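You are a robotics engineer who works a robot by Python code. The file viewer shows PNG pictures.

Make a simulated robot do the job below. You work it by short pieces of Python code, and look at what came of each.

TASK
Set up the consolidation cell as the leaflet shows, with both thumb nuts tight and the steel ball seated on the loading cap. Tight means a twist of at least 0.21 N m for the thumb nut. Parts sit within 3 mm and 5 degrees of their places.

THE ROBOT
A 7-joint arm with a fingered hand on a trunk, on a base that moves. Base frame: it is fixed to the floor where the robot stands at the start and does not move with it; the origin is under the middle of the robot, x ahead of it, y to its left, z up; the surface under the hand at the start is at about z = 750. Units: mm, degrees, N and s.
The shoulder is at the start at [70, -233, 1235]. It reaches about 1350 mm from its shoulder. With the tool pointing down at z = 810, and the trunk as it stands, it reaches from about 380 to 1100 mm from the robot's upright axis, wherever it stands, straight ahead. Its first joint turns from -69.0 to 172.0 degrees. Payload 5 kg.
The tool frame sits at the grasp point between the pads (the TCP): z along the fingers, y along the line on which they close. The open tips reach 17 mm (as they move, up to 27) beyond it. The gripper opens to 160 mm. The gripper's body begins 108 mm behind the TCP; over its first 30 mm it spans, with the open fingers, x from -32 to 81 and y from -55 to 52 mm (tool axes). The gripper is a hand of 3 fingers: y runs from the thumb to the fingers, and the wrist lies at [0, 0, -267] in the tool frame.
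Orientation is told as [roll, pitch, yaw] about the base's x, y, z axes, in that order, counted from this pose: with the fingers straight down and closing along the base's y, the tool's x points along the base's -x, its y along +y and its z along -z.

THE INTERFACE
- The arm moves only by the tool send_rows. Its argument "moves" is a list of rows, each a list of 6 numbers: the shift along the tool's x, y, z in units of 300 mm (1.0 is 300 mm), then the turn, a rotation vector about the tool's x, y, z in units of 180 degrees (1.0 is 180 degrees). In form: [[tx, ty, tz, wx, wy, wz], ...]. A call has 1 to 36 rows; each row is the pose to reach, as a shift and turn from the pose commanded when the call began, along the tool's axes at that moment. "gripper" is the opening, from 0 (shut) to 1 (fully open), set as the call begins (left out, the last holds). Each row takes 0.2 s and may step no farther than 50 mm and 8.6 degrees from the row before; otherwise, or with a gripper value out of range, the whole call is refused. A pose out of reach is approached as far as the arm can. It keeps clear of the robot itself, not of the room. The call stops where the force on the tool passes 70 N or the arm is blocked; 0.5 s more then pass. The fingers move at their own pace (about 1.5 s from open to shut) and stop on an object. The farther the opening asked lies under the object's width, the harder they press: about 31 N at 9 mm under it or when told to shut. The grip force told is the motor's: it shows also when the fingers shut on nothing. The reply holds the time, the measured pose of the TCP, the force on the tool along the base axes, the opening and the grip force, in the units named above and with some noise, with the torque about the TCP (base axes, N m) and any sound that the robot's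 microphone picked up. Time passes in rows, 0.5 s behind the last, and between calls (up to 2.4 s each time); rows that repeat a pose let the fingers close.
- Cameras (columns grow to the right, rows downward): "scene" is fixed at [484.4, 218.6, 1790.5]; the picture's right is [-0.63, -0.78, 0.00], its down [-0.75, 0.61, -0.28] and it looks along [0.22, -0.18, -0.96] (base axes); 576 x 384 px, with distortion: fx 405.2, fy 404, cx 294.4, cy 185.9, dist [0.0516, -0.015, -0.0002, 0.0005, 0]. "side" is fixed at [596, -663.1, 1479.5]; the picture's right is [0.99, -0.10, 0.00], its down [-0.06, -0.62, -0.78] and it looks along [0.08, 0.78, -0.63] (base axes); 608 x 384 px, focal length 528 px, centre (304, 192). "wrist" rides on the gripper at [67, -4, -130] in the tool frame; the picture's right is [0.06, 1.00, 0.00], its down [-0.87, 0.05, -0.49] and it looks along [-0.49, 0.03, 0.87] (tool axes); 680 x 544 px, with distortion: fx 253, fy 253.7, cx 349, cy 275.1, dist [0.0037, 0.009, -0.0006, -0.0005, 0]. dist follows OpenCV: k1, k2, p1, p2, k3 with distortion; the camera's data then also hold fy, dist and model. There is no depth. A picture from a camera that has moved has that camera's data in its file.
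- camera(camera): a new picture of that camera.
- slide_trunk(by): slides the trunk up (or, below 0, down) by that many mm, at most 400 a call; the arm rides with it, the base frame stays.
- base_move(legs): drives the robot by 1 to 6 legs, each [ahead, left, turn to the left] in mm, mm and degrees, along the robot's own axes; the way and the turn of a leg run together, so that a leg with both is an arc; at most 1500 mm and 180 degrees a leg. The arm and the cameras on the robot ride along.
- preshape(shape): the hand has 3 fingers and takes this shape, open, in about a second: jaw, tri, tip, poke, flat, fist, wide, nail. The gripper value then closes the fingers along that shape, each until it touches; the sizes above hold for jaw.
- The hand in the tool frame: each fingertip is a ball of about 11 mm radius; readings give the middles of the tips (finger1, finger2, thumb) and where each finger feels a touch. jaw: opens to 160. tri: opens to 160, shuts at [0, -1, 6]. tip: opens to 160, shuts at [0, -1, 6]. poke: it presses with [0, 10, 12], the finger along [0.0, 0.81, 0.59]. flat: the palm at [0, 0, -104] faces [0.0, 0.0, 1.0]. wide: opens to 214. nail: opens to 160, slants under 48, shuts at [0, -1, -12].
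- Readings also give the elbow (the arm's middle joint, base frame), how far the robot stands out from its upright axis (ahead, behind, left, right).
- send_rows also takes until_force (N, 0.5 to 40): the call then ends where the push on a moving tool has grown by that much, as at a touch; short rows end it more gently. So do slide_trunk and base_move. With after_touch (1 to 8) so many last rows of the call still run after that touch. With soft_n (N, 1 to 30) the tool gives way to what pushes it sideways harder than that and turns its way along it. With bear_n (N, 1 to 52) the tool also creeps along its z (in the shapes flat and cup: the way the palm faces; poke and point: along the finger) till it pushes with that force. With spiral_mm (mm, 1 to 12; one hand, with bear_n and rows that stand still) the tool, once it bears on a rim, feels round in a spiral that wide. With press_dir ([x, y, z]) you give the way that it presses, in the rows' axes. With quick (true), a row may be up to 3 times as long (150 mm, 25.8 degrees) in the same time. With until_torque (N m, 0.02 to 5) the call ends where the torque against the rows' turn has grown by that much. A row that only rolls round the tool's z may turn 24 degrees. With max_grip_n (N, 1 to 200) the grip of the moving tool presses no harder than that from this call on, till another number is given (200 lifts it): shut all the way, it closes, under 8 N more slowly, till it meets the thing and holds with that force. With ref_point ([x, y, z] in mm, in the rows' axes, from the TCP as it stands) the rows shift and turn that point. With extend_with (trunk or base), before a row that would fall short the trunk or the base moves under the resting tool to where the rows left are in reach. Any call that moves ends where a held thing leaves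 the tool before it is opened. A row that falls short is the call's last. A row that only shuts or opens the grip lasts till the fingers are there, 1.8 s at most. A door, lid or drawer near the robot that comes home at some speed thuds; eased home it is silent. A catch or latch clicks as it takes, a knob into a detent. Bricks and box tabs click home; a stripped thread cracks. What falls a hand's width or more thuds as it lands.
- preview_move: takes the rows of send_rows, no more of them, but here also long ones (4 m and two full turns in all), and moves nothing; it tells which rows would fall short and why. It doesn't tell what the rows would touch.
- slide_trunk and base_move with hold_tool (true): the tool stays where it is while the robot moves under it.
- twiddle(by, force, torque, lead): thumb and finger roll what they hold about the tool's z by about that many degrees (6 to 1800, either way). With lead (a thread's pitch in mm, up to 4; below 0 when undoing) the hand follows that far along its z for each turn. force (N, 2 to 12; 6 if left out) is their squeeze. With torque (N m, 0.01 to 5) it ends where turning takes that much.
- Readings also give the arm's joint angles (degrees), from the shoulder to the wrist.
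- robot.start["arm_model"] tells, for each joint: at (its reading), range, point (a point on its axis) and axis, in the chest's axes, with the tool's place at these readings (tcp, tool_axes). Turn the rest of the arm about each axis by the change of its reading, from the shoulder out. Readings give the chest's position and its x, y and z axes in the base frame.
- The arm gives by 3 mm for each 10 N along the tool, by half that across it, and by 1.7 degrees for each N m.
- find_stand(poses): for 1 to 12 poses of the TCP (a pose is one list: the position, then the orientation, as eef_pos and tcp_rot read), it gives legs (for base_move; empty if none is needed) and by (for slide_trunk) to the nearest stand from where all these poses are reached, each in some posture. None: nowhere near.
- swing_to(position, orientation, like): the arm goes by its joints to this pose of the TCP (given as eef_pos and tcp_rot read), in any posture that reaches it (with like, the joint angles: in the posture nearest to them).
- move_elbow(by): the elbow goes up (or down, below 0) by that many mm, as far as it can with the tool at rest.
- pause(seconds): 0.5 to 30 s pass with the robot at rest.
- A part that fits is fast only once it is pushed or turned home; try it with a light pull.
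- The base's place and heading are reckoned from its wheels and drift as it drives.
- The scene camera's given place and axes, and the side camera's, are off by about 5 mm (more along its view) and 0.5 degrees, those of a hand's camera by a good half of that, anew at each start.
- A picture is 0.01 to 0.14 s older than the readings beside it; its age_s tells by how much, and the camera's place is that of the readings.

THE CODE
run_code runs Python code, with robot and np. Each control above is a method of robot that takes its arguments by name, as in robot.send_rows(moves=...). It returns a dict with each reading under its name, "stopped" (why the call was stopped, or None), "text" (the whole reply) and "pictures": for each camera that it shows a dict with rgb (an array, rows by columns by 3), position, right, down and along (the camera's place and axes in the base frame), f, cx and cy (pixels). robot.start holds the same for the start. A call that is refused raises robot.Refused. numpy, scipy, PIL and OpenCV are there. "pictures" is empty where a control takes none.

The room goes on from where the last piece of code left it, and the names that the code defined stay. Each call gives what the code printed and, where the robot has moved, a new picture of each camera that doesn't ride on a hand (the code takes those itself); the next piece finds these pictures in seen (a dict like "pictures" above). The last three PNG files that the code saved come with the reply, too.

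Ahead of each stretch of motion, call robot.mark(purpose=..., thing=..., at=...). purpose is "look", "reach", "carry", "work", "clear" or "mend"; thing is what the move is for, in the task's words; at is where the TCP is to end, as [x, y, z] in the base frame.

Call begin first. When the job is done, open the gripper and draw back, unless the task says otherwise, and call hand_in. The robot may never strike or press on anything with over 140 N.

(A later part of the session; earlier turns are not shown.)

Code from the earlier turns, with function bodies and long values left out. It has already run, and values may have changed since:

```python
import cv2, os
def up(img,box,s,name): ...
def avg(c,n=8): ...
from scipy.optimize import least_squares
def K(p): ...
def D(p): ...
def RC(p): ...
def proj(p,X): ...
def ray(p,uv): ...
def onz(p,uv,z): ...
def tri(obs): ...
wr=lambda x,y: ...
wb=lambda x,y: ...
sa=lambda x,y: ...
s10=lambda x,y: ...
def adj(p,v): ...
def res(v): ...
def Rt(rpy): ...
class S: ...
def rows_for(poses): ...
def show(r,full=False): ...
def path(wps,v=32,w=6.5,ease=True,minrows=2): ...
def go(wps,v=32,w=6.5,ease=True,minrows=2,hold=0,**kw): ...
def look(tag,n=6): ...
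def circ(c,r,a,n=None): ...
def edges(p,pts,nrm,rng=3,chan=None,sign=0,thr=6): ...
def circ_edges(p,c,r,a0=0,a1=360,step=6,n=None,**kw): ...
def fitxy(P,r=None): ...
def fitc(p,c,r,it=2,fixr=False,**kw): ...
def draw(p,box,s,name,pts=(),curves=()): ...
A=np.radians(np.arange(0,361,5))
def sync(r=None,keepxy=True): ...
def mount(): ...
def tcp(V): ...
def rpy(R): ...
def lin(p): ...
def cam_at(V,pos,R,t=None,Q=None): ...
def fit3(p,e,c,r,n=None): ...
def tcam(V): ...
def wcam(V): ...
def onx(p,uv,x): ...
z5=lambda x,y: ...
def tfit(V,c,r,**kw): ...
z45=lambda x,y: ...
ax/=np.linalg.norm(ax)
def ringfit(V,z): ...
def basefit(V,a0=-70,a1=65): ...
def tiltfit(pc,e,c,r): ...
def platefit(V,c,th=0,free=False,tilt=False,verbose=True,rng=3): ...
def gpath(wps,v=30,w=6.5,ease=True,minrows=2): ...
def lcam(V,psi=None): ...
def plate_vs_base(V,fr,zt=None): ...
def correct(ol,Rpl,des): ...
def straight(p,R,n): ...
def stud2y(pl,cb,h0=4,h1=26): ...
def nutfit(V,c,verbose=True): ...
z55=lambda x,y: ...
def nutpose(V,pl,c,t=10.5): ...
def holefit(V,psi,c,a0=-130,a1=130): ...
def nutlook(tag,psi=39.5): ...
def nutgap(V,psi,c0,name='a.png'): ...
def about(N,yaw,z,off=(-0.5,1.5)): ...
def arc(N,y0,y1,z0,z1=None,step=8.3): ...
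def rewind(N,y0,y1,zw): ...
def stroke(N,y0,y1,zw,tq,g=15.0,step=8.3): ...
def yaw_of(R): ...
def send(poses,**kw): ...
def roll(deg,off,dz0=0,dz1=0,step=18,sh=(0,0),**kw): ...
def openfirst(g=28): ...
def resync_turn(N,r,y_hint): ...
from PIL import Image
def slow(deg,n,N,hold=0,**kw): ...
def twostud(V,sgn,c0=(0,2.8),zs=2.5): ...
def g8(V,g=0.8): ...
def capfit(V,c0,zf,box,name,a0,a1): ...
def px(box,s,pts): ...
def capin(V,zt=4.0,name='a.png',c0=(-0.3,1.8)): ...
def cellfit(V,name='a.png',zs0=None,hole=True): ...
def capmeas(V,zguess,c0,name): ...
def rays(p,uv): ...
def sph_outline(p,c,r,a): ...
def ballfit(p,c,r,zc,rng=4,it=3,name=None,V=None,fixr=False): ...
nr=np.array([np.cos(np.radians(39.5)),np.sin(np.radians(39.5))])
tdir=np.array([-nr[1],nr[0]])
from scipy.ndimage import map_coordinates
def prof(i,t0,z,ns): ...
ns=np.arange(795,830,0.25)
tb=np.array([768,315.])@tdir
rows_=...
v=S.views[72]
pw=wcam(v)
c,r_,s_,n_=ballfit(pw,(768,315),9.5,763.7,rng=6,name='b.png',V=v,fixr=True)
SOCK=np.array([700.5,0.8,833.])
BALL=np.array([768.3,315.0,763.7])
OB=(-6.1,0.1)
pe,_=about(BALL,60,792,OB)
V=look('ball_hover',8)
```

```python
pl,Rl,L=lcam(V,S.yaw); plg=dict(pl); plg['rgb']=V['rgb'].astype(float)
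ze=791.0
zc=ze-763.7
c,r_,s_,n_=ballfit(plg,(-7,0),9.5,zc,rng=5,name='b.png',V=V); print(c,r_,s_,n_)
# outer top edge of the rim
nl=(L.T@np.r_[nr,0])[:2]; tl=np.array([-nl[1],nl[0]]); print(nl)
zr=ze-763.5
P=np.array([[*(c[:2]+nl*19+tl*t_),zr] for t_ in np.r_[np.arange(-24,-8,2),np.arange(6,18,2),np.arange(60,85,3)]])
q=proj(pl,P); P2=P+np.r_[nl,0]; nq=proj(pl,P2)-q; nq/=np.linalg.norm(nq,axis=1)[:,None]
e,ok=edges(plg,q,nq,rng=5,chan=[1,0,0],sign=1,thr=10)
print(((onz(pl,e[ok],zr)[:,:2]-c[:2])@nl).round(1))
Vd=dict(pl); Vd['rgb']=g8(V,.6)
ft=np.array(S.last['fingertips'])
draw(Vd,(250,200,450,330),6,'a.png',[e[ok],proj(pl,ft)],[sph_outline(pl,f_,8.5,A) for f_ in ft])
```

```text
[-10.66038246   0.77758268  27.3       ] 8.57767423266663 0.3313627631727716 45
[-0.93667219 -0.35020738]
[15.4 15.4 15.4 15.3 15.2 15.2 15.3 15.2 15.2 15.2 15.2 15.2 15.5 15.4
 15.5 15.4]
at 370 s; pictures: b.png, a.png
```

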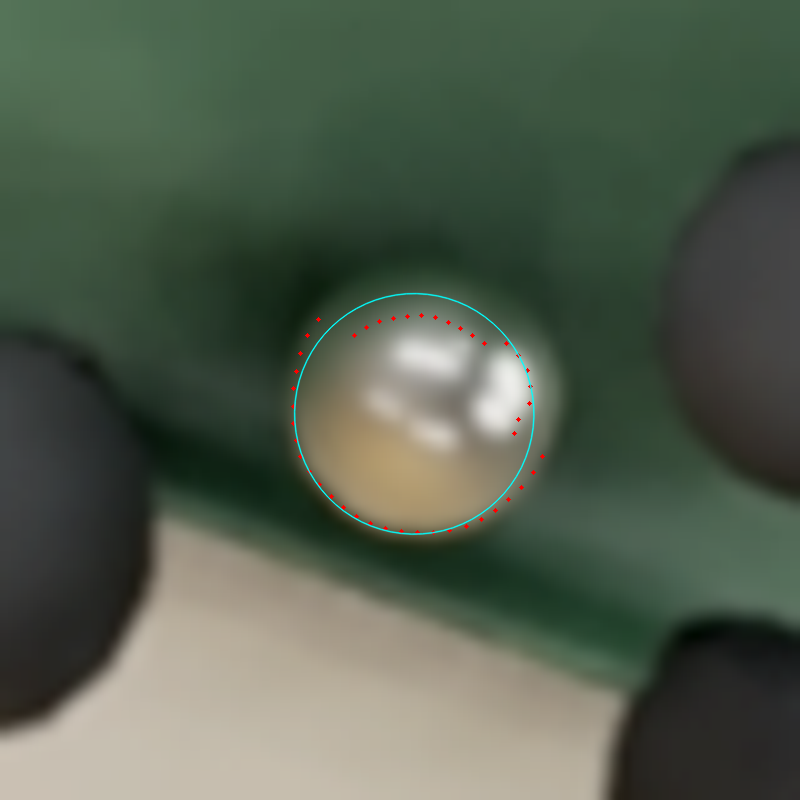

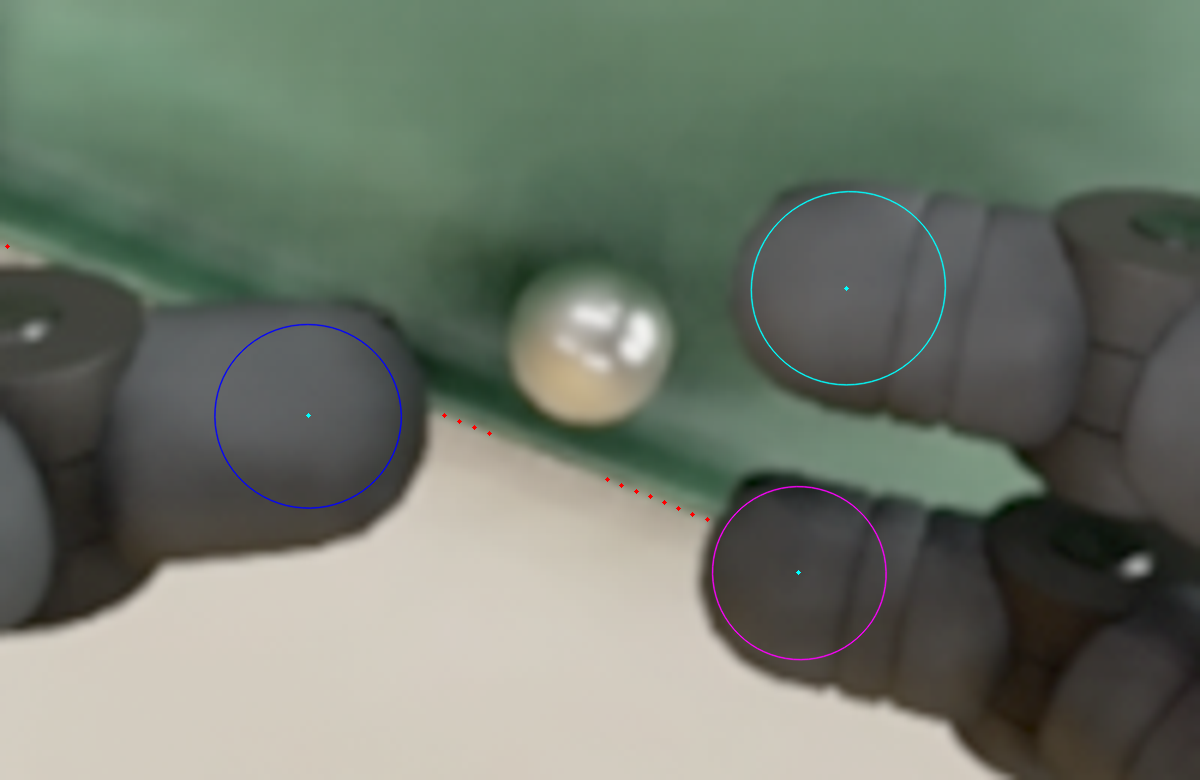

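```python
BALL=S.pos+L@np.array([-10.0,1.6,0]); OB=(-6.6,-0.3)
pe,R=about(BALL,57.5,772,OB)
ps=path([[pe[0],pe[1],779,57.5],[pe[0],pe[1],764,57.5]],v=7,ease=False)
ps+=[(np.array([pe[0],pe[1],z]),R) for z in (761,759,757.5,756,754.8,753.6)]
r=send(ps,gripper=22/160,until_force=3)
V=look('ball_down',8)
up(g8(V,.6),(270,210,430,320),7,'w.png')
```

```text
time_s: 373.1 | eef_pos: [763.3, 313.4, 756.4] | tcp_rot: [0.0, 0.2, 57.5] | contact_force: [0.6, -0.4, 1.9] | moment: [-0.04, -0.07, -0.02] | width: 20.8 | grasp_force: 0.1 | shape: nail | fingertips: [[14.9, 21.1, -12.1], [-15.1, 20.9, -11.6], [-0.2, -22.6, -13.0]] | touch: [-, -, [-5.9, -48.8, -8.3]] | joint angles: [94.6, -14.0, -112.8, 65.7, -70.0, 13.6, 23.6] | joints allow a turn about the tool's z of: [150.0, -220.0] | stopped in row 11: the force on the tool changed by as much as was asked; the commanded pose now lies on the row's line, as far along as the tool got
at 376 s; pictures: scene, side, w.png
```

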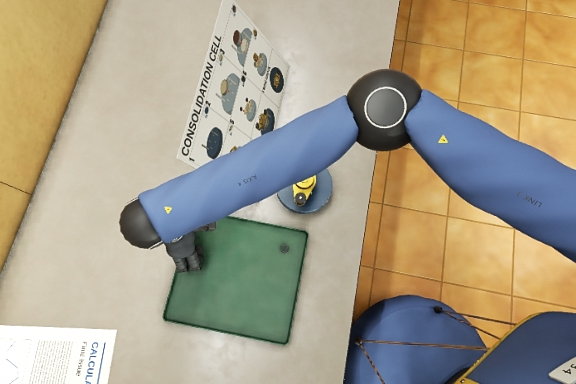

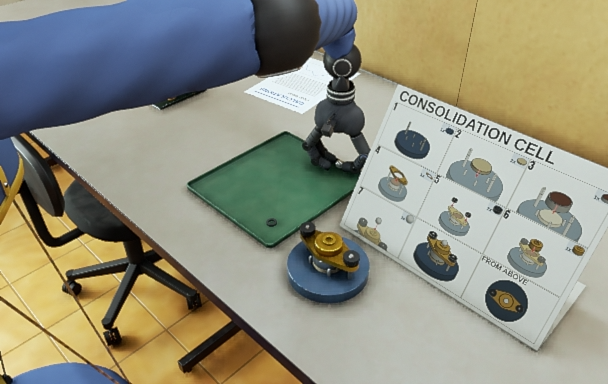

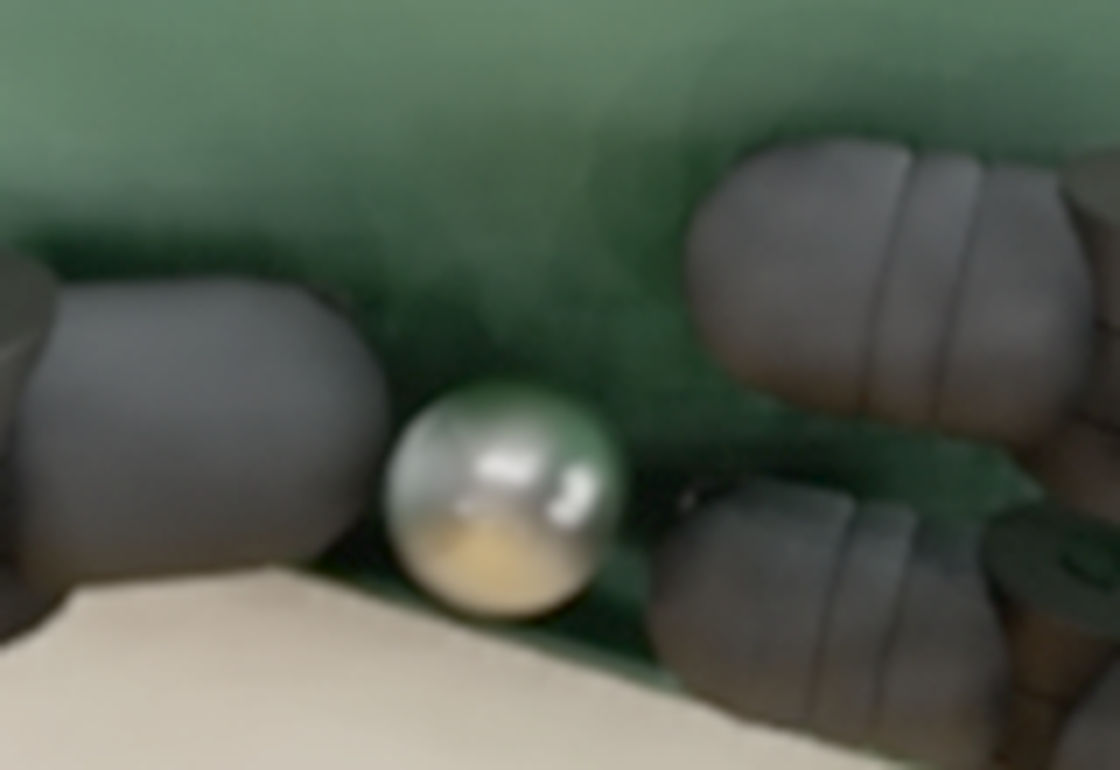

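```python
def ballpx(V,u0,r0):
    p={'rgb':V['rgb'].astype(float)}; a=np.radians(np.arange(0,360,6)); n=np.c_[np.cos(a),np.sin(a)]; u=np.array(u0,float); r=r0
    for k in range(3):
        e,ok=edges(p,u+r*n,n,rng=1.6,chan=[1,0.5,0.5],sign=-1,thr=5); e=e[ok]
        s=least_squares(lambda w:np.linalg.norm(e-w[:2],axis=1)-w[2],[*u,r],loss='cauchy',f_scale=.3); u=s.x[:2]; r=s.x[2]
    return u,r,e
def ball3(V,u0,r0,name='a.png',R_=9.5):
    u,r,e=ballpx(V,u0,r0); pt=tcam(V); d=rays(pt,e)
    s=least_squares(lambda w:np.linalg.norm(np.cross(d,w-pt['position']),axis=1)-R_,pt['position']+rays(pt,[u])[0]*R_*253/r,loss='cauchy',f_scale=.15)
    Vd=dict(pt); Vd['rgb']=g8(V,.6); ui=u.astype(int)
    draw(Vd,(ui[0]-50,ui[1]-45,ui[0]+50,ui[1]+35),10,name,[e],[sph_outline(pt,s.x,R_,A)])
    print('px',u.round(2),round(r,2),len(e),'3d',s.x.round(2)); return s.x,u
Vh=S.views[-2]
bh,uh=ball3(Vh,(348.2,256.7),13.4,'b.png')
b,u=ball3(V,(341.6,280.8),17,'a.png')
pt=tcam(V)
for z in (-6.5,-7.5,-8.5): print(z,onz(pt,u[None],z).round(2), onz(tcam(Vh),uh[None],z+34.5).round(2))
print(pe,S.pos,BALL)
print(robot.camera(camera='wrist')['text'])
```

```text
px [347.43 258.61] 11.6 56 3d [ 158.53   -7.   -325.17]
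px [341.39 280.75] 16.16 57 3d [ 143.99   -2.89 -264.9 ]
-6.5 [[-9.86 -2.31 -6.5 ]] [[-11.61   1.23  28.  ]]
-7.5 [[-9.26 -2.31 -7.5 ]] [[-11.13   1.21  27.  ]]
-8.5 [[-8.67 -2.31 -8.5 ]] [[-10.65   1.18  26.  ]]
[765.15176705 313.72230541 772.        ] [765.15176705 313.72230541 753.6       ] [768.95096189 319.12749907 792.        ]
taken
at 376 s; pictures: b.png, a.png
```

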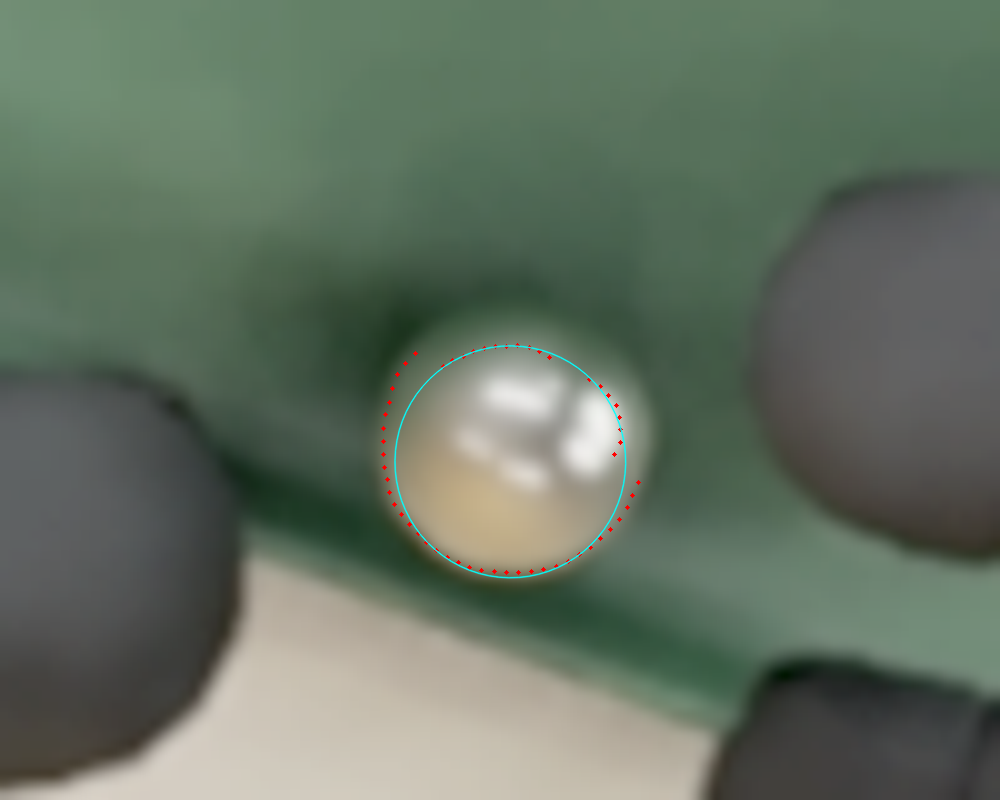

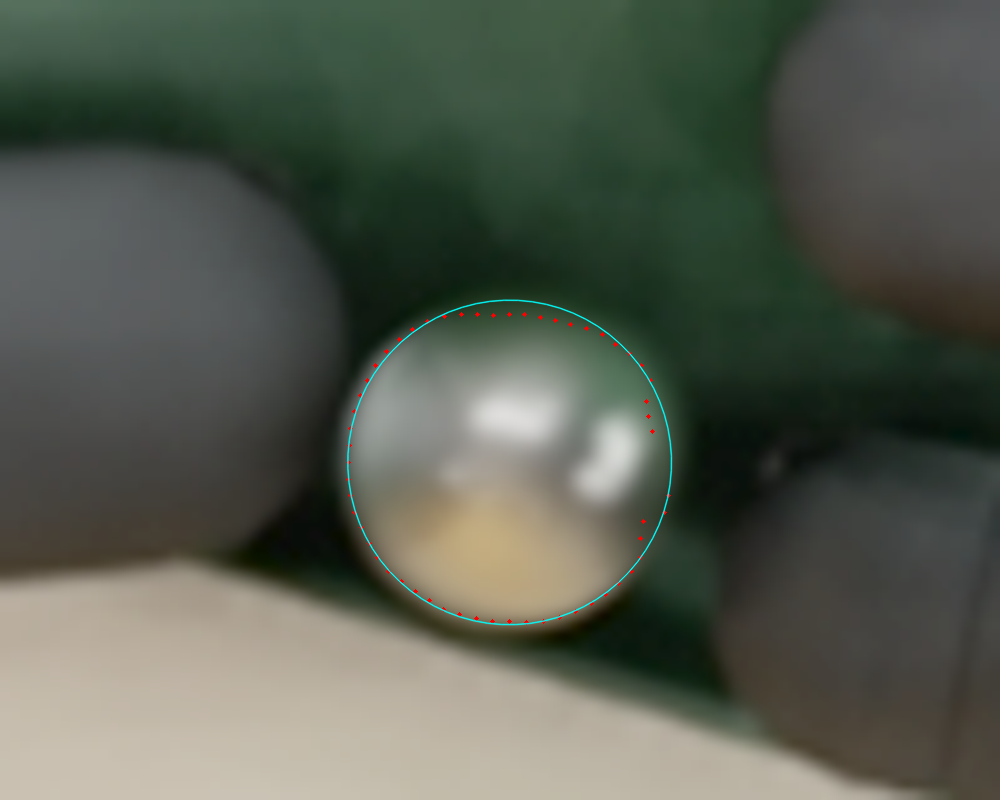

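```python
def rimfit(V,c,zr,ts,d0=15):
    pt=tcam(V); pt['rgb']=V['rgb'].astype(float)
    nl=(Rt(V['rot']).T@np.r_[nr,0])[:2]; tl=np.array([-nl[1],nl[0]])
    P=np.array([[*(np.array(c[:2])+nl*d0+tl*t_),zr] for t_ in ts])
    q=proj(pt,P); nq=proj(pt,P+np.r_[nl,0])-q; nq/=np.linalg.norm(nq,axis=1)[:,None]
    e,ok=edges(pt,q,nq,rng=6,chan=[1,0,0],sign=1,thr=10)
    return pt,e[ok],nl,tl
pt,e,nl,tl=rimfit(V,(-9.2,-2.2),-7.8,np.r_[np.arange(-12,12,2)])
print(nl)
for z in (-6.8,-7.8,-8.8): print(z,(onz(pt,e,z)[:,:2]@nl).round(1))
print('ball',np.array([-9.2,-2.2])@nl)
for nm,p_ in (('thumb open',(0,-22.6)),('thumb shut',(0,-17.5)),('F- open',(-15,21)),('F- shut',(-15,16))): print(nm,np.array(p_)@nl)
pth,eh,nlh,_=rimfit(Vh,(-10,1.6),26.7,np.r_[np.arange(-24,-8,2),np.arange(6,18,2)])
print('hover: rim',(onz(pth,eh,26.7)[:,:2]@nlh).round(1),'ball',np.array([-10.2,1.6])@nlh)
Image.fromarray(g8(V,.7)).resize((1360,1088),Image.LANCZOS).save('w.png')
sd=avg('side',8); up(g8(sd,.7),(290,110,390,200),10,'c.png')
```

```text
[-0.95105072 -0.30901699]
-6.8 [23.8 23.8 23.8 23.8 23.8 23.8 23.8 23.8 23.8 23.9 23.9 23.7]
-7.8 [23.2 23.2 23.1 23.1 23.2 23.2 23.2 23.1 23.1 23.2 23.2 23. ]
-8.8 [22.5 22.5 22.4 22.4 22.5 22.5 22.5 22.4 22.4 22.5 22.5 22.4]
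ball 9.429504031252122
thumb open 6.983784072873812
thumb shut 5.407797401561579
F- open 7.776403950127037
F- shut 9.321488922001773
hover: rim [25.1 24.6 24.8 24.6 24.5 24.5 24.7 24.5 24.5 24.5 24.5 24.5 22.4] ball 8.975951134002043
at 376 s; pictures: w.png, c.png
```

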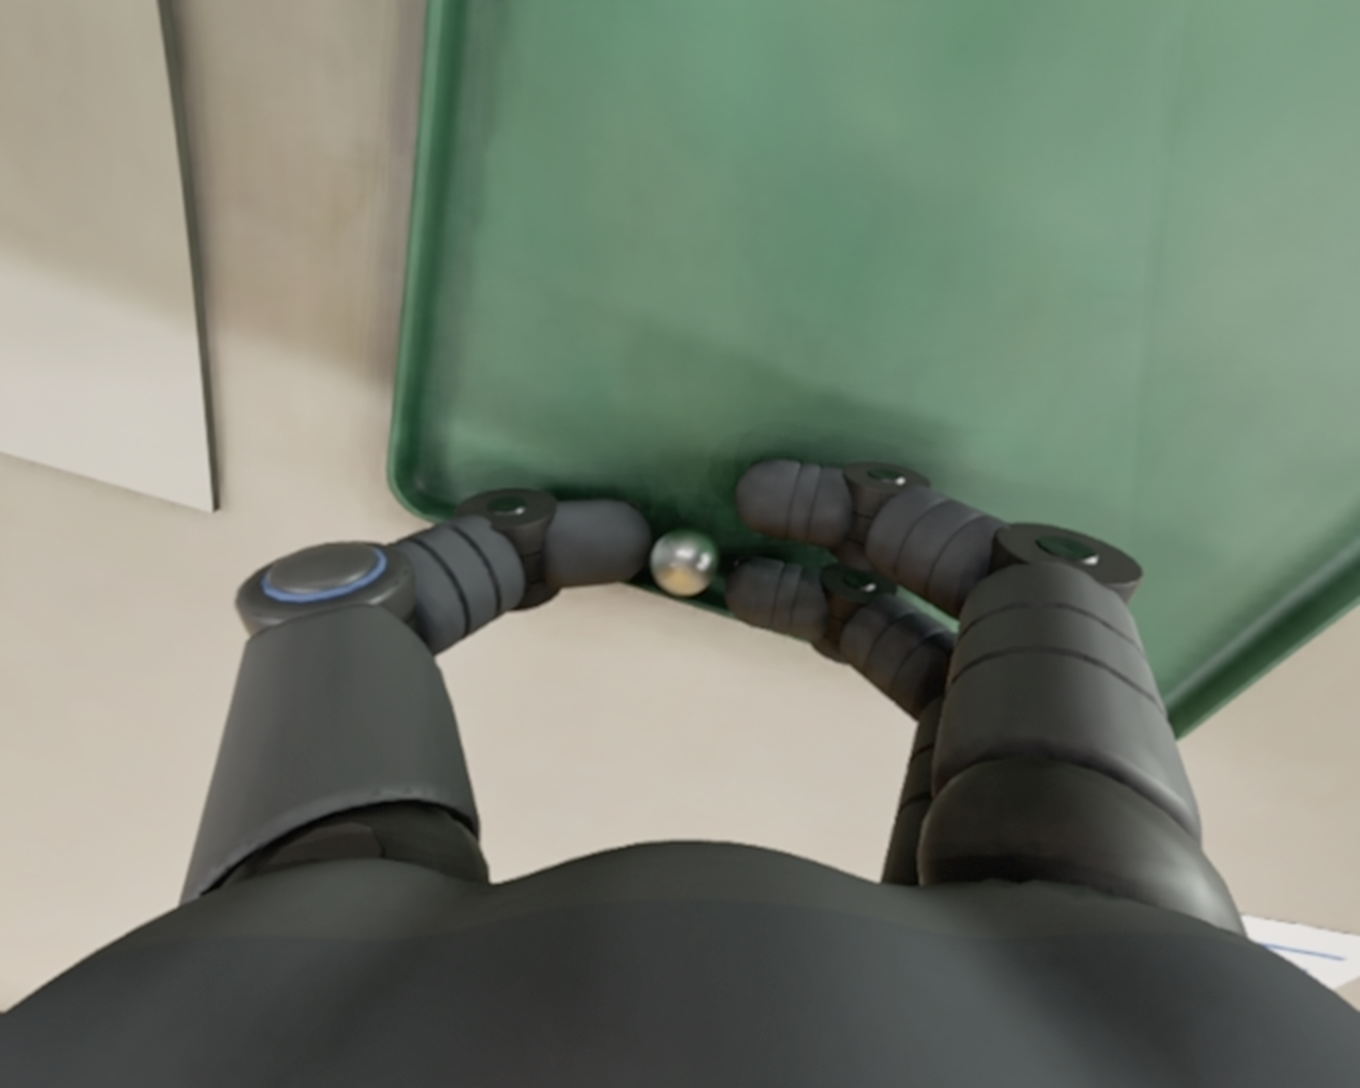

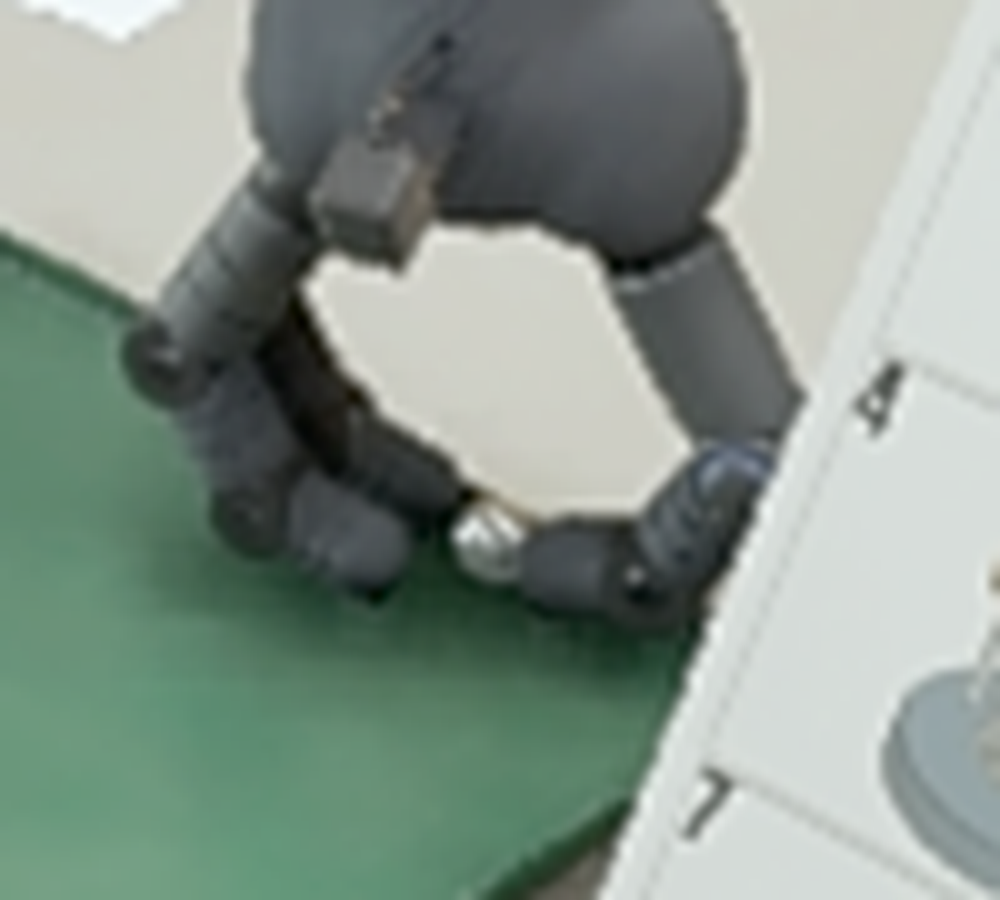

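```python
S.pos[2]=756.4
t=S.pos+S.R@np.array([-2.0,-1.3,0])
r=send([(S.pos+(t-S.pos)*0.6,S.R),(t,S.R)])
V=look('ball_shift',6); b,u=ball3(V,(344,277.5),16.5,'a.png'); print(onz(tcam(V),u[None],-7.5))
pt,e,nl,tl=rimfit(V,onz(tcam(V),u[None],-7.5)[0],-7.8,np.r_[np.arange(-12,12,2)]); print((onz(pt,e,-7.8)[:,:2]@nl).round(1))
```

```text
time_s: 376.2 | eef_pos: [766.6, 314.4, 756.1] | tcp_rot: [0.0, 0.2, 57.5] | contact_force: [-1.5, -0.2, 2.5] | moment: [-0.04, -0.13, -0.01] | width: 21.1 | grasp_force: 0.0 | shape: nail | fingertips: [[14.9, 21.1, -12.1], [-15.1, 20.9, -11.6], [-0.2, -22.6, -13.0]] | touch: [-, -, [-4.0, -48.4, -6.4]] | joint angles: [94.6, -14.2, -112.8, 65.1, -70.1, 13.9, 23.3] | joints allow a turn about the tool's z of: [150.0, -220.0]
px [340.18 280.02] 16.02 57 3d [ 144.44   -2.14 -266.35]
[[-8.80187277 -3.0526383  -7.5       ]]
[21.2 21.3 21.3 21.3 21.5 21.8 21.7 21.6 21.3 21.3 21.4 21.3]
at 378 s; pictures: scene, side, a.png
```

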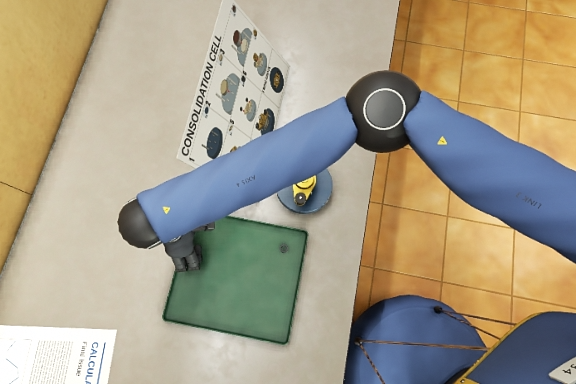

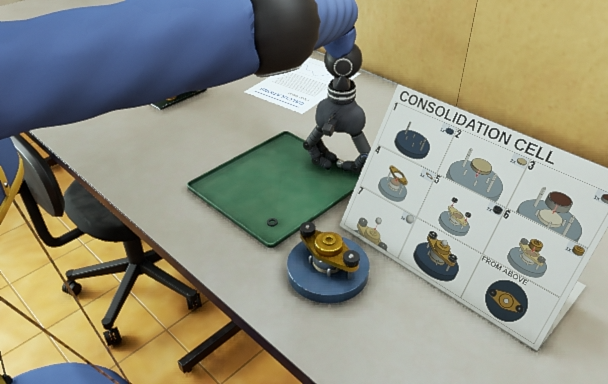

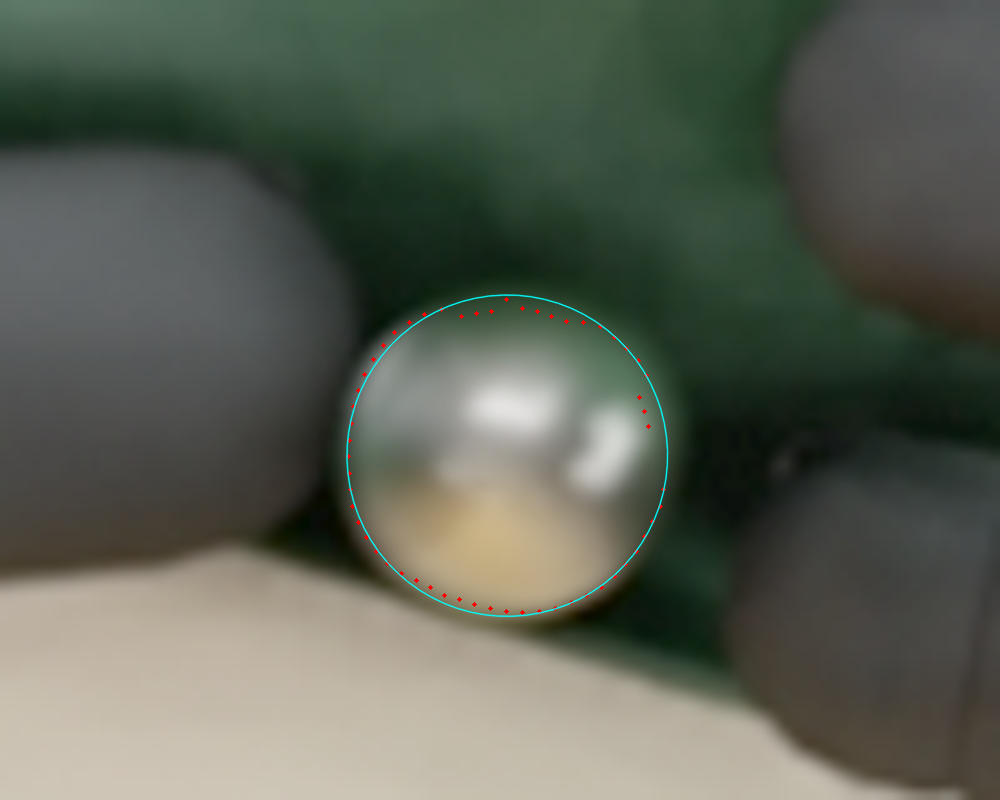

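```python
from scipy.spatial.transform import Rotation as Ro
Rn=Rt([0,0,60.5])@Ro.from_rotvec([np.radians(1.5),0,0]).as_matrix()
F=np.array([-15,16,-12.])
pn=S.pos+S.R@F+np.r_[nr*0.4,-0.6]-Rn@F
r=send([((S.pos+pn)/2,Rt([0,0,59])@Ro.from_rotvec([np.radians(.75),0,0]).as_matrix()),(pn,Rn)])
r=send([(S.pos,S.R)]*5,gripper=0,max_grip_n=5,bear_n=3)
V=look('ball_grip',6); b,u=ball3(V,(342,279),16.5,'a.png'); print(onz(tcam(V),u[None],-7.5))
```

```text
time_s: 378.7 | eef_pos: [767.3, 315.2, 756.4] | tcp_rot: [-1.4, 0.2, 60.6] | contact_force: [0.1, -0.9, 0.7] | moment: [0.02, -0.05, -0.02] | width: 21.3 | grasp_force: 0.2 | shape: nail | fingertips: [[14.9, 21.1, -12.1], [-15.1, 20.9, -11.6], [-0.2, -22.6, -13.0]] | touch: [-, -, [-6.7, -34.6, -7.4]] | joint angles: [95.1, -14.6, -113.6, 65.6, -69.6, 13.0, 21.3] | joints allow a turn about the tool's z of: [160.0, -210.0]
time_s: 381.5 | eef_pos: [767.5, 315.1, 753.8] | tcp_rot: [-1.5, 0.1, 60.3] | contact_force: [0.2, -0.1, 3.3] | mean force: [-0.13, -1.04, 2.62] | moment: [-0.03, -0.08, -0.01] | width: 7.2 | grasp_force: 4.9 | shape: nail | fingertips: [[15.4, 7.6, -12.0], [-15.0, 15.8, -11.9], [0.0, -16.9, -14.3]] | touch: [-, [-11.4, 7.3, -9.6], [-5.3, -9.3, -11.2]] | joint angles: [95.0, -14.7, -113.7, 65.5, -69.6, 12.9, 21.3] | joints allow a turn about the tool's z of: [160.0, -210.0]
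px [342.78 281.82] 16.48 41 3d [ 143.28   -3.71 -262.54]
[[-9.9456574 -1.4529328 -7.5      ]]
at 381 s; pictures: scene, side, a.png
```

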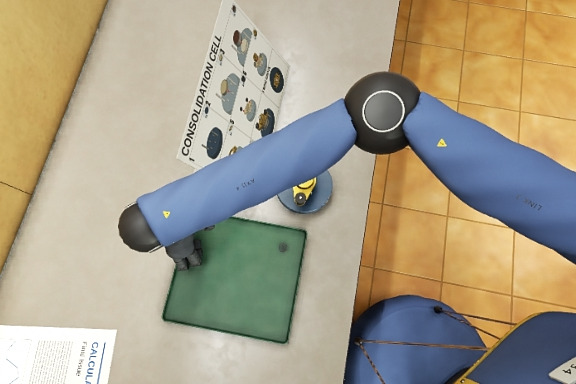

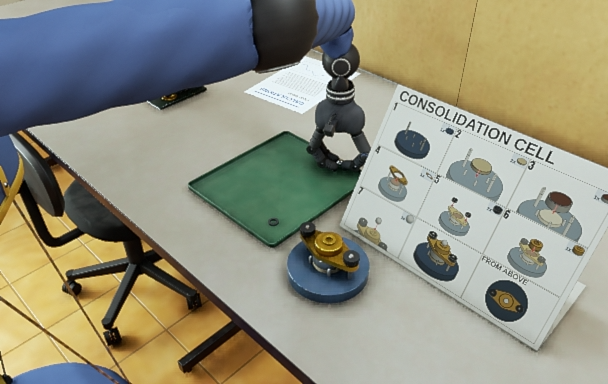

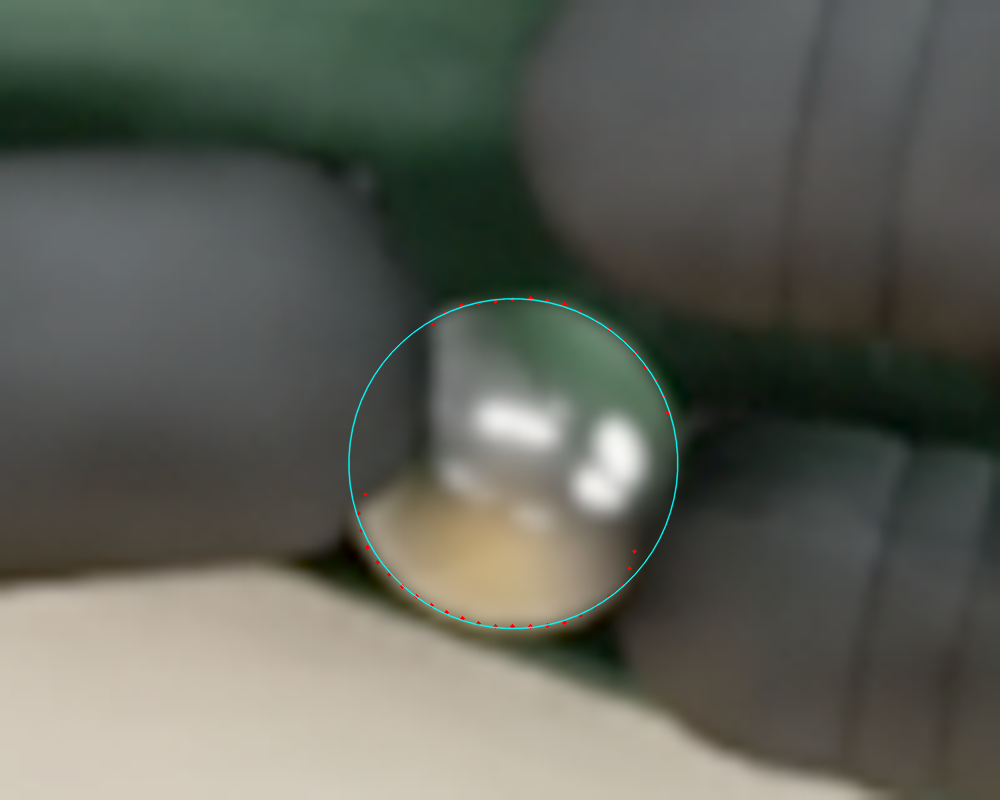

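```python
S.pos[2]=753.8
robot.mark(purpose='carry',thing='steel ball',at=[700.5,0.8,832.0])
p=S.pos.copy()
r=send([(p+np.r_[-nr*a_,d],S.R) for a_,d in ((0,2),(0.8,6),(4,11),(9,15))])
V=look('ball_lift',6); b,u=ball3(V,(342.8,281.8),16.5,'a.png'); print(onz(tcam(V),u[None],-8.5))
```

```text
time_s: 383.2 | eef_pos: [762.0, 308.8, 768.9] | tcp_rot: [-1.3, 0.2, 60.5] | contact_force: [-0.5, 0.7, -0.9] | moment: [0.02, 0.0, -0.01] | width: 6.7 | grasp_force: 2.7 | shape: nail | fingertips: [[15.4, 7.6, -12.0], [-15.4, 16.5, -11.5], [0.1, -17.9, -12.8]] | touch: [-, [-11.3, 8.7, -10.2], [-4.7, -9.8, -9.6]] | joint angles: [96.1, -13.4, -112.6, 68.1, -70.3, 12.8, 22.3] | joints allow a turn about the tool's z of: [150.0, -210.0]
px [342.93 281.13] 16.38 40 3d [ 143.36   -3.77 -263.45]
[[-8.87084592 -1.39726739 -8.5       ]]
at 383 s; pictures: scene, side, a.png
```

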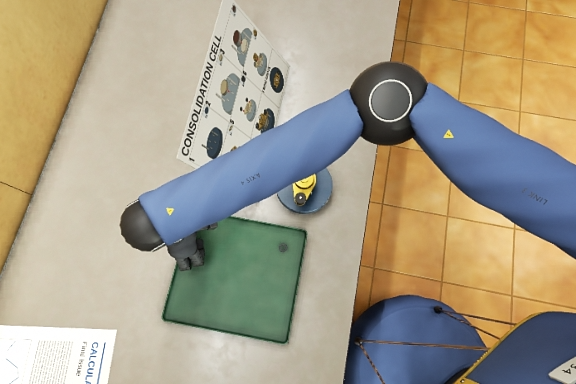

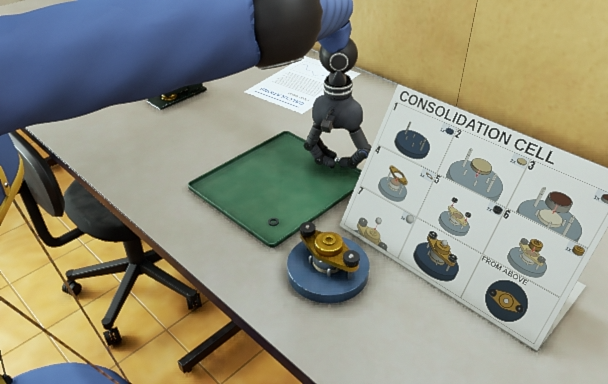

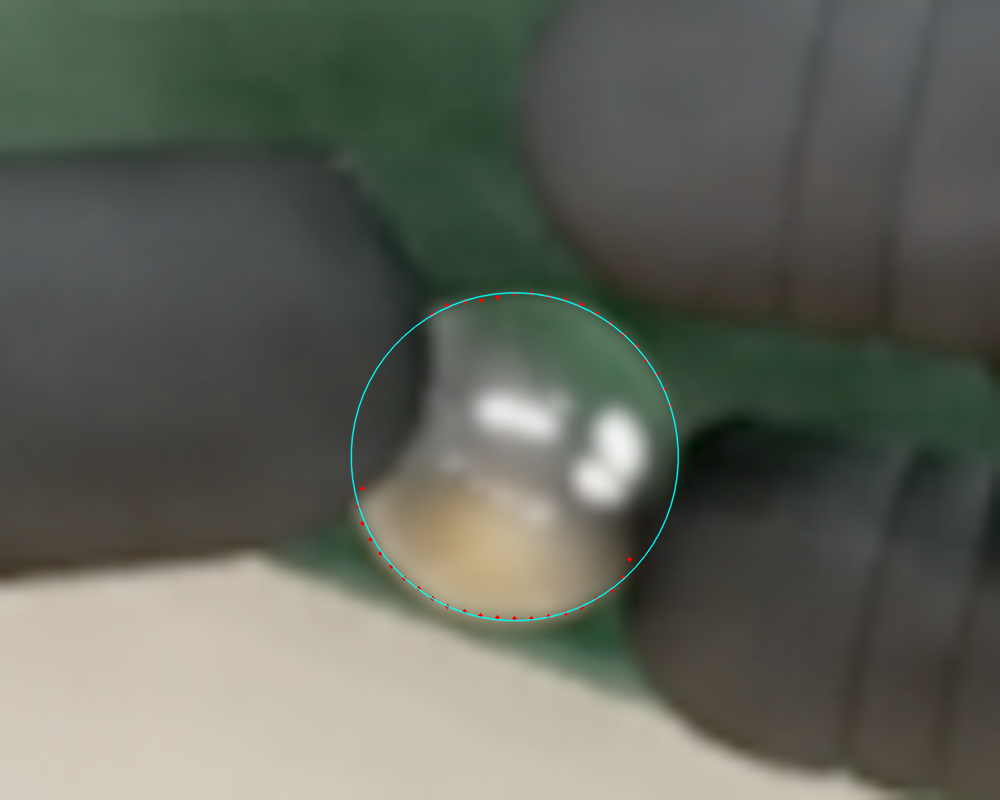

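```python
p=S.pos.copy()
W=path([[735,280,773,68],[690,225,776,88]],v=20,w=5)
Rx_=lambda a: Ro.from_rotvec([np.radians(a),0,0]).as_matrix()
W=[(q,R@Rx_(1.5*(1-(i+1)/len(W)))) for i,(q,R) in enumerate(W)]
r=send(W)
V=look('ball_mid',6); b,u=ball3(V,(342.8,281.2),16.5,'a.png'); print(onz(tcam(V),u[None],-8.5))
```

```text
time_s: 385.4 | eef_pos: [689.9, 223.6, 777.2] | tcp_rot: [0.3, 0.2, 87.9] | contact_force: [-0.3, -0.1, 0.3] | moment: [-0.01, -0.05, 0.0] | width: 6.7 | grasp_force: 2.9 | shape: nail | fingertips: [[15.4, 7.6, -12.0], [-15.4, 16.5, -11.5], [0.1, -17.9, -12.8]] | touch: [-, [-11.5, 7.7, -9.9], [-5.6, -9.1, -10.2]] | joint angles: [100.1, -3.4, -113.6, 89.7, -66.0, 10.4, 5.3] | joints allow a turn about the tool's z of: [170.0, -200.0]
px [342.58 280.8 ] 16.68 24 3d [ 141.76   -3.52 -261.15]
[[-8.65732808 -1.61411466 -8.5       ]]
at 385 s; pictures: scene, side, a.png
```

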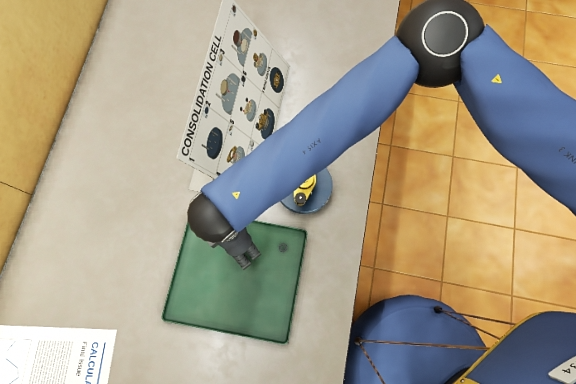

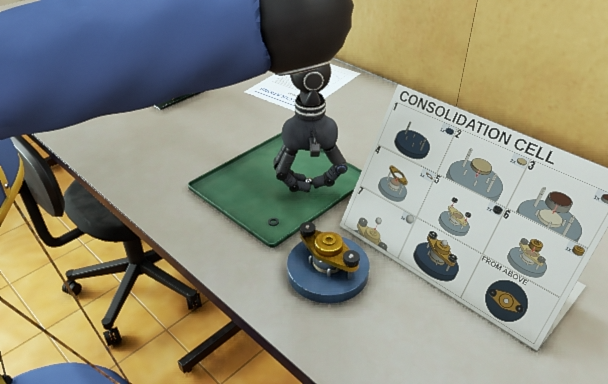

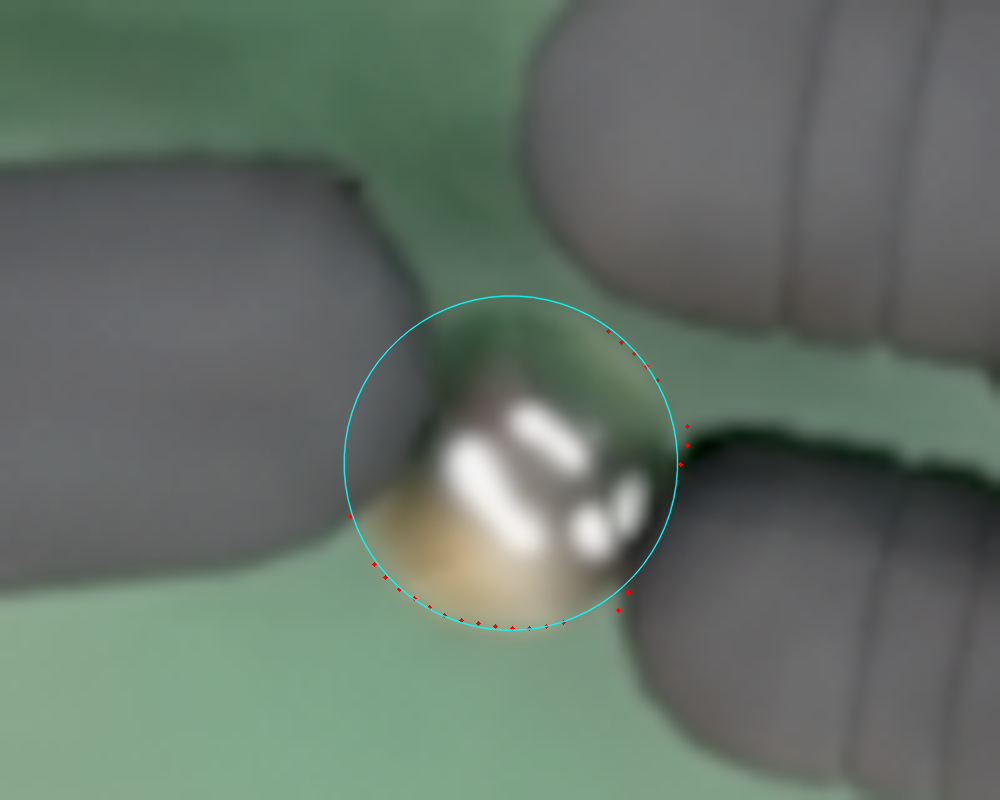

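```python
OB=(-8.8,-1.4)
pe,R=about(SOCK,129.5,850,OB)
r=go([[676,170,812,99],[676,95,856,116],[pe[0]-6,pe[1]+22,862,127],[pe[0],pe[1],850,129.5]],v=22,w=4.5)
V=look('ball_over',8); b,u=ball3(V,(342.8,281.2),16.5,'b.png'); print(onz(tcam(V),u[None],-8.5))
up(g8(V),(260,140,440,340),5,'w.png')
```

```text
time_s: 388.8 | eef_pos: [705.5, -7.8, 851.5] | tcp_rot: [0.2, 0.3, 129.6] | contact_force: [-1.0, 0.7, 0.2] | moment: [-0.03, -0.01, 0.01] | width: 6.7 | grasp_force: 2.9 | shape: nail | fingertips: [[15.4, 7.6, -12.0], [-15.4, 16.5, -11.5], [0.1, -17.9, -12.8]] | touch: [-, [-12.2, 8.6, -10.3], [-6.4, -8.9, -10.3]] | joint angles: [111.6, 17.4, -120.9, 107.8, -61.5, 12.3, -41.6] | joints allow a turn about the tool's z of: [220.0, -140.0]
px [340.87 278.19] 18.84 28 3d [ 132.18   -2.48 -247.51]
[[-6.94495311 -2.70458629 -8.5       ]]
at 389 s; pictures: scene, side, b.png, w.png
```

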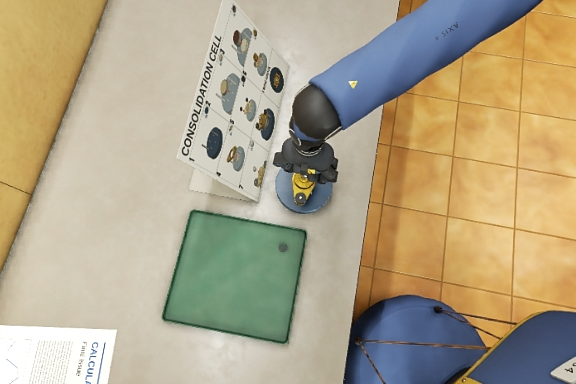

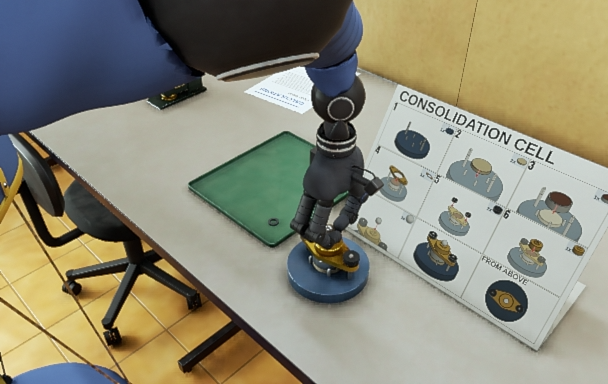

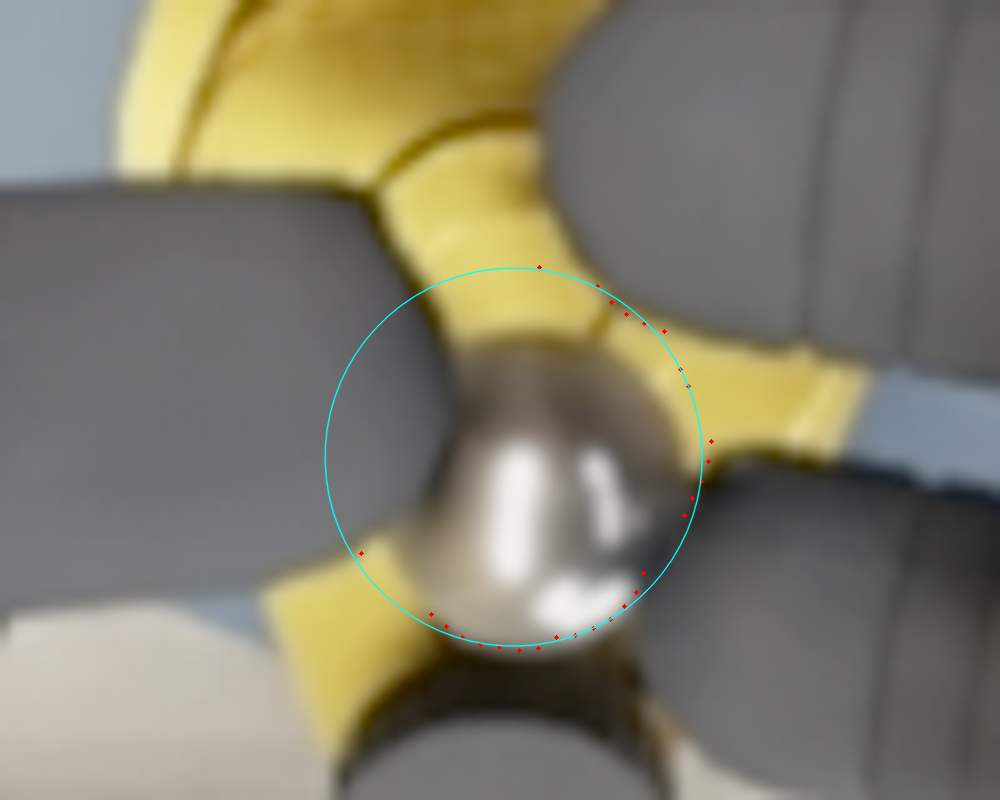

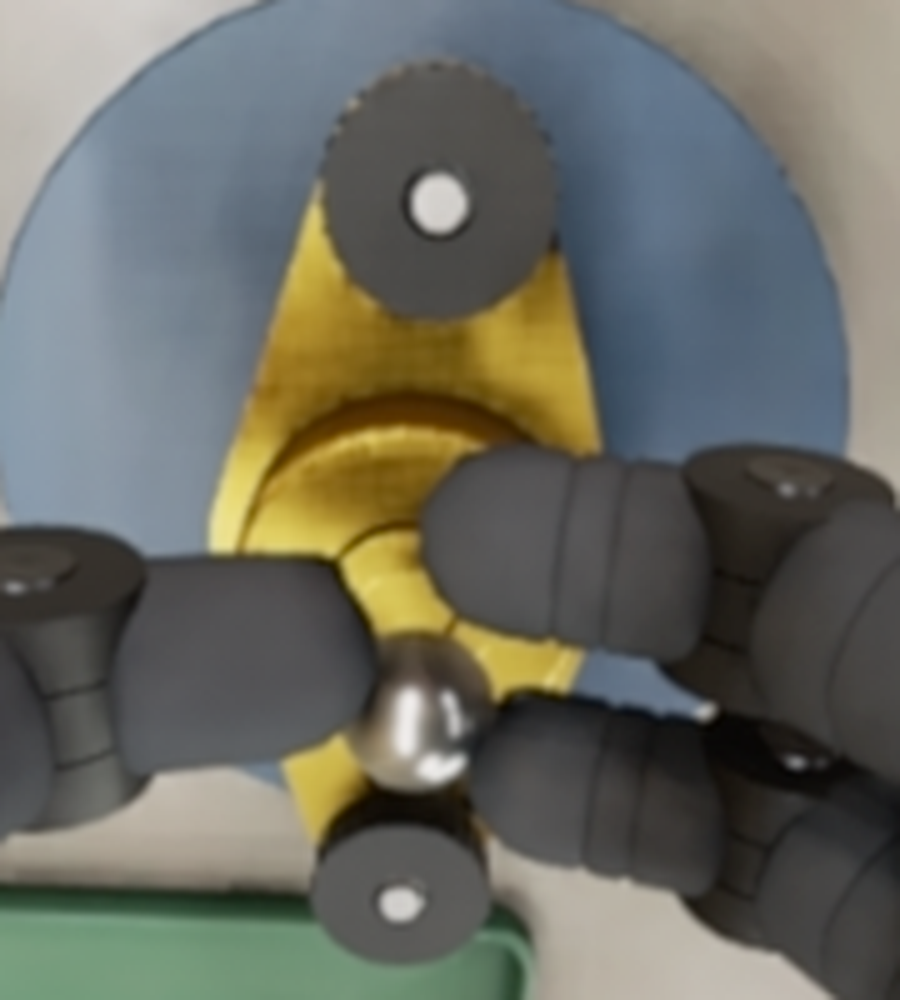

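```python
pl,Rl,L=lcam(V,S.yaw); plg=dict(pl); plg['rgb']=V['rgb'].astype(float)
zs=17.0
c1,_,_,e1=fitc(plg,[-60,-1.5,zs],3.1,it=4,rng=5,step=12,thr=8,chan=[1,1,1],sign=-1)
c2,_,_,e2=fitc(plg,[44,-1.5,zs],3.1,it=4,rng=5,step=12,thr=8,chan=[1,1,1],sign=-1)
C=pl['position']; k=104/np.linalg.norm(c2[:2]-c1[:2]); a=C+(c1-C)*k; b_=C+(c2-C)*k; m=(a+b_)/2
print(a.round(2),b_.round(2),m.round(2))
sk=np.array([m[0]-1.0,m[1]-0.6,m[2]+1.2])
bl=Rl@np.array([-9.0,-1.7,-8.5]); print('socket',sk,'ball',bl, onz(pl,np.array([[341.9,281.6]]),-8.5))
Vd=dict(pl); Vd['rgb']=g8(V)
draw(Vd,(295,210,395,310),10,'a.png',[],[circ(sk,12.4,A),circ(sk,6.7,A),circ(sk+[0,0,4.5],24.7,A),sph_outline(pl,bl,9.5,A)])
```

```text
[-60.76  -1.77  18.76] [43.24 -2.04 18.76] [-8.76 -1.9  18.76]
socket [-9.7634965  -2.50312465 19.95562305] ball [-9.04735603 -1.71387218 -8.446774  ] [[-9.24392173 -2.00120818 -8.5       ]]
at 389 s; pictures: a.png
```

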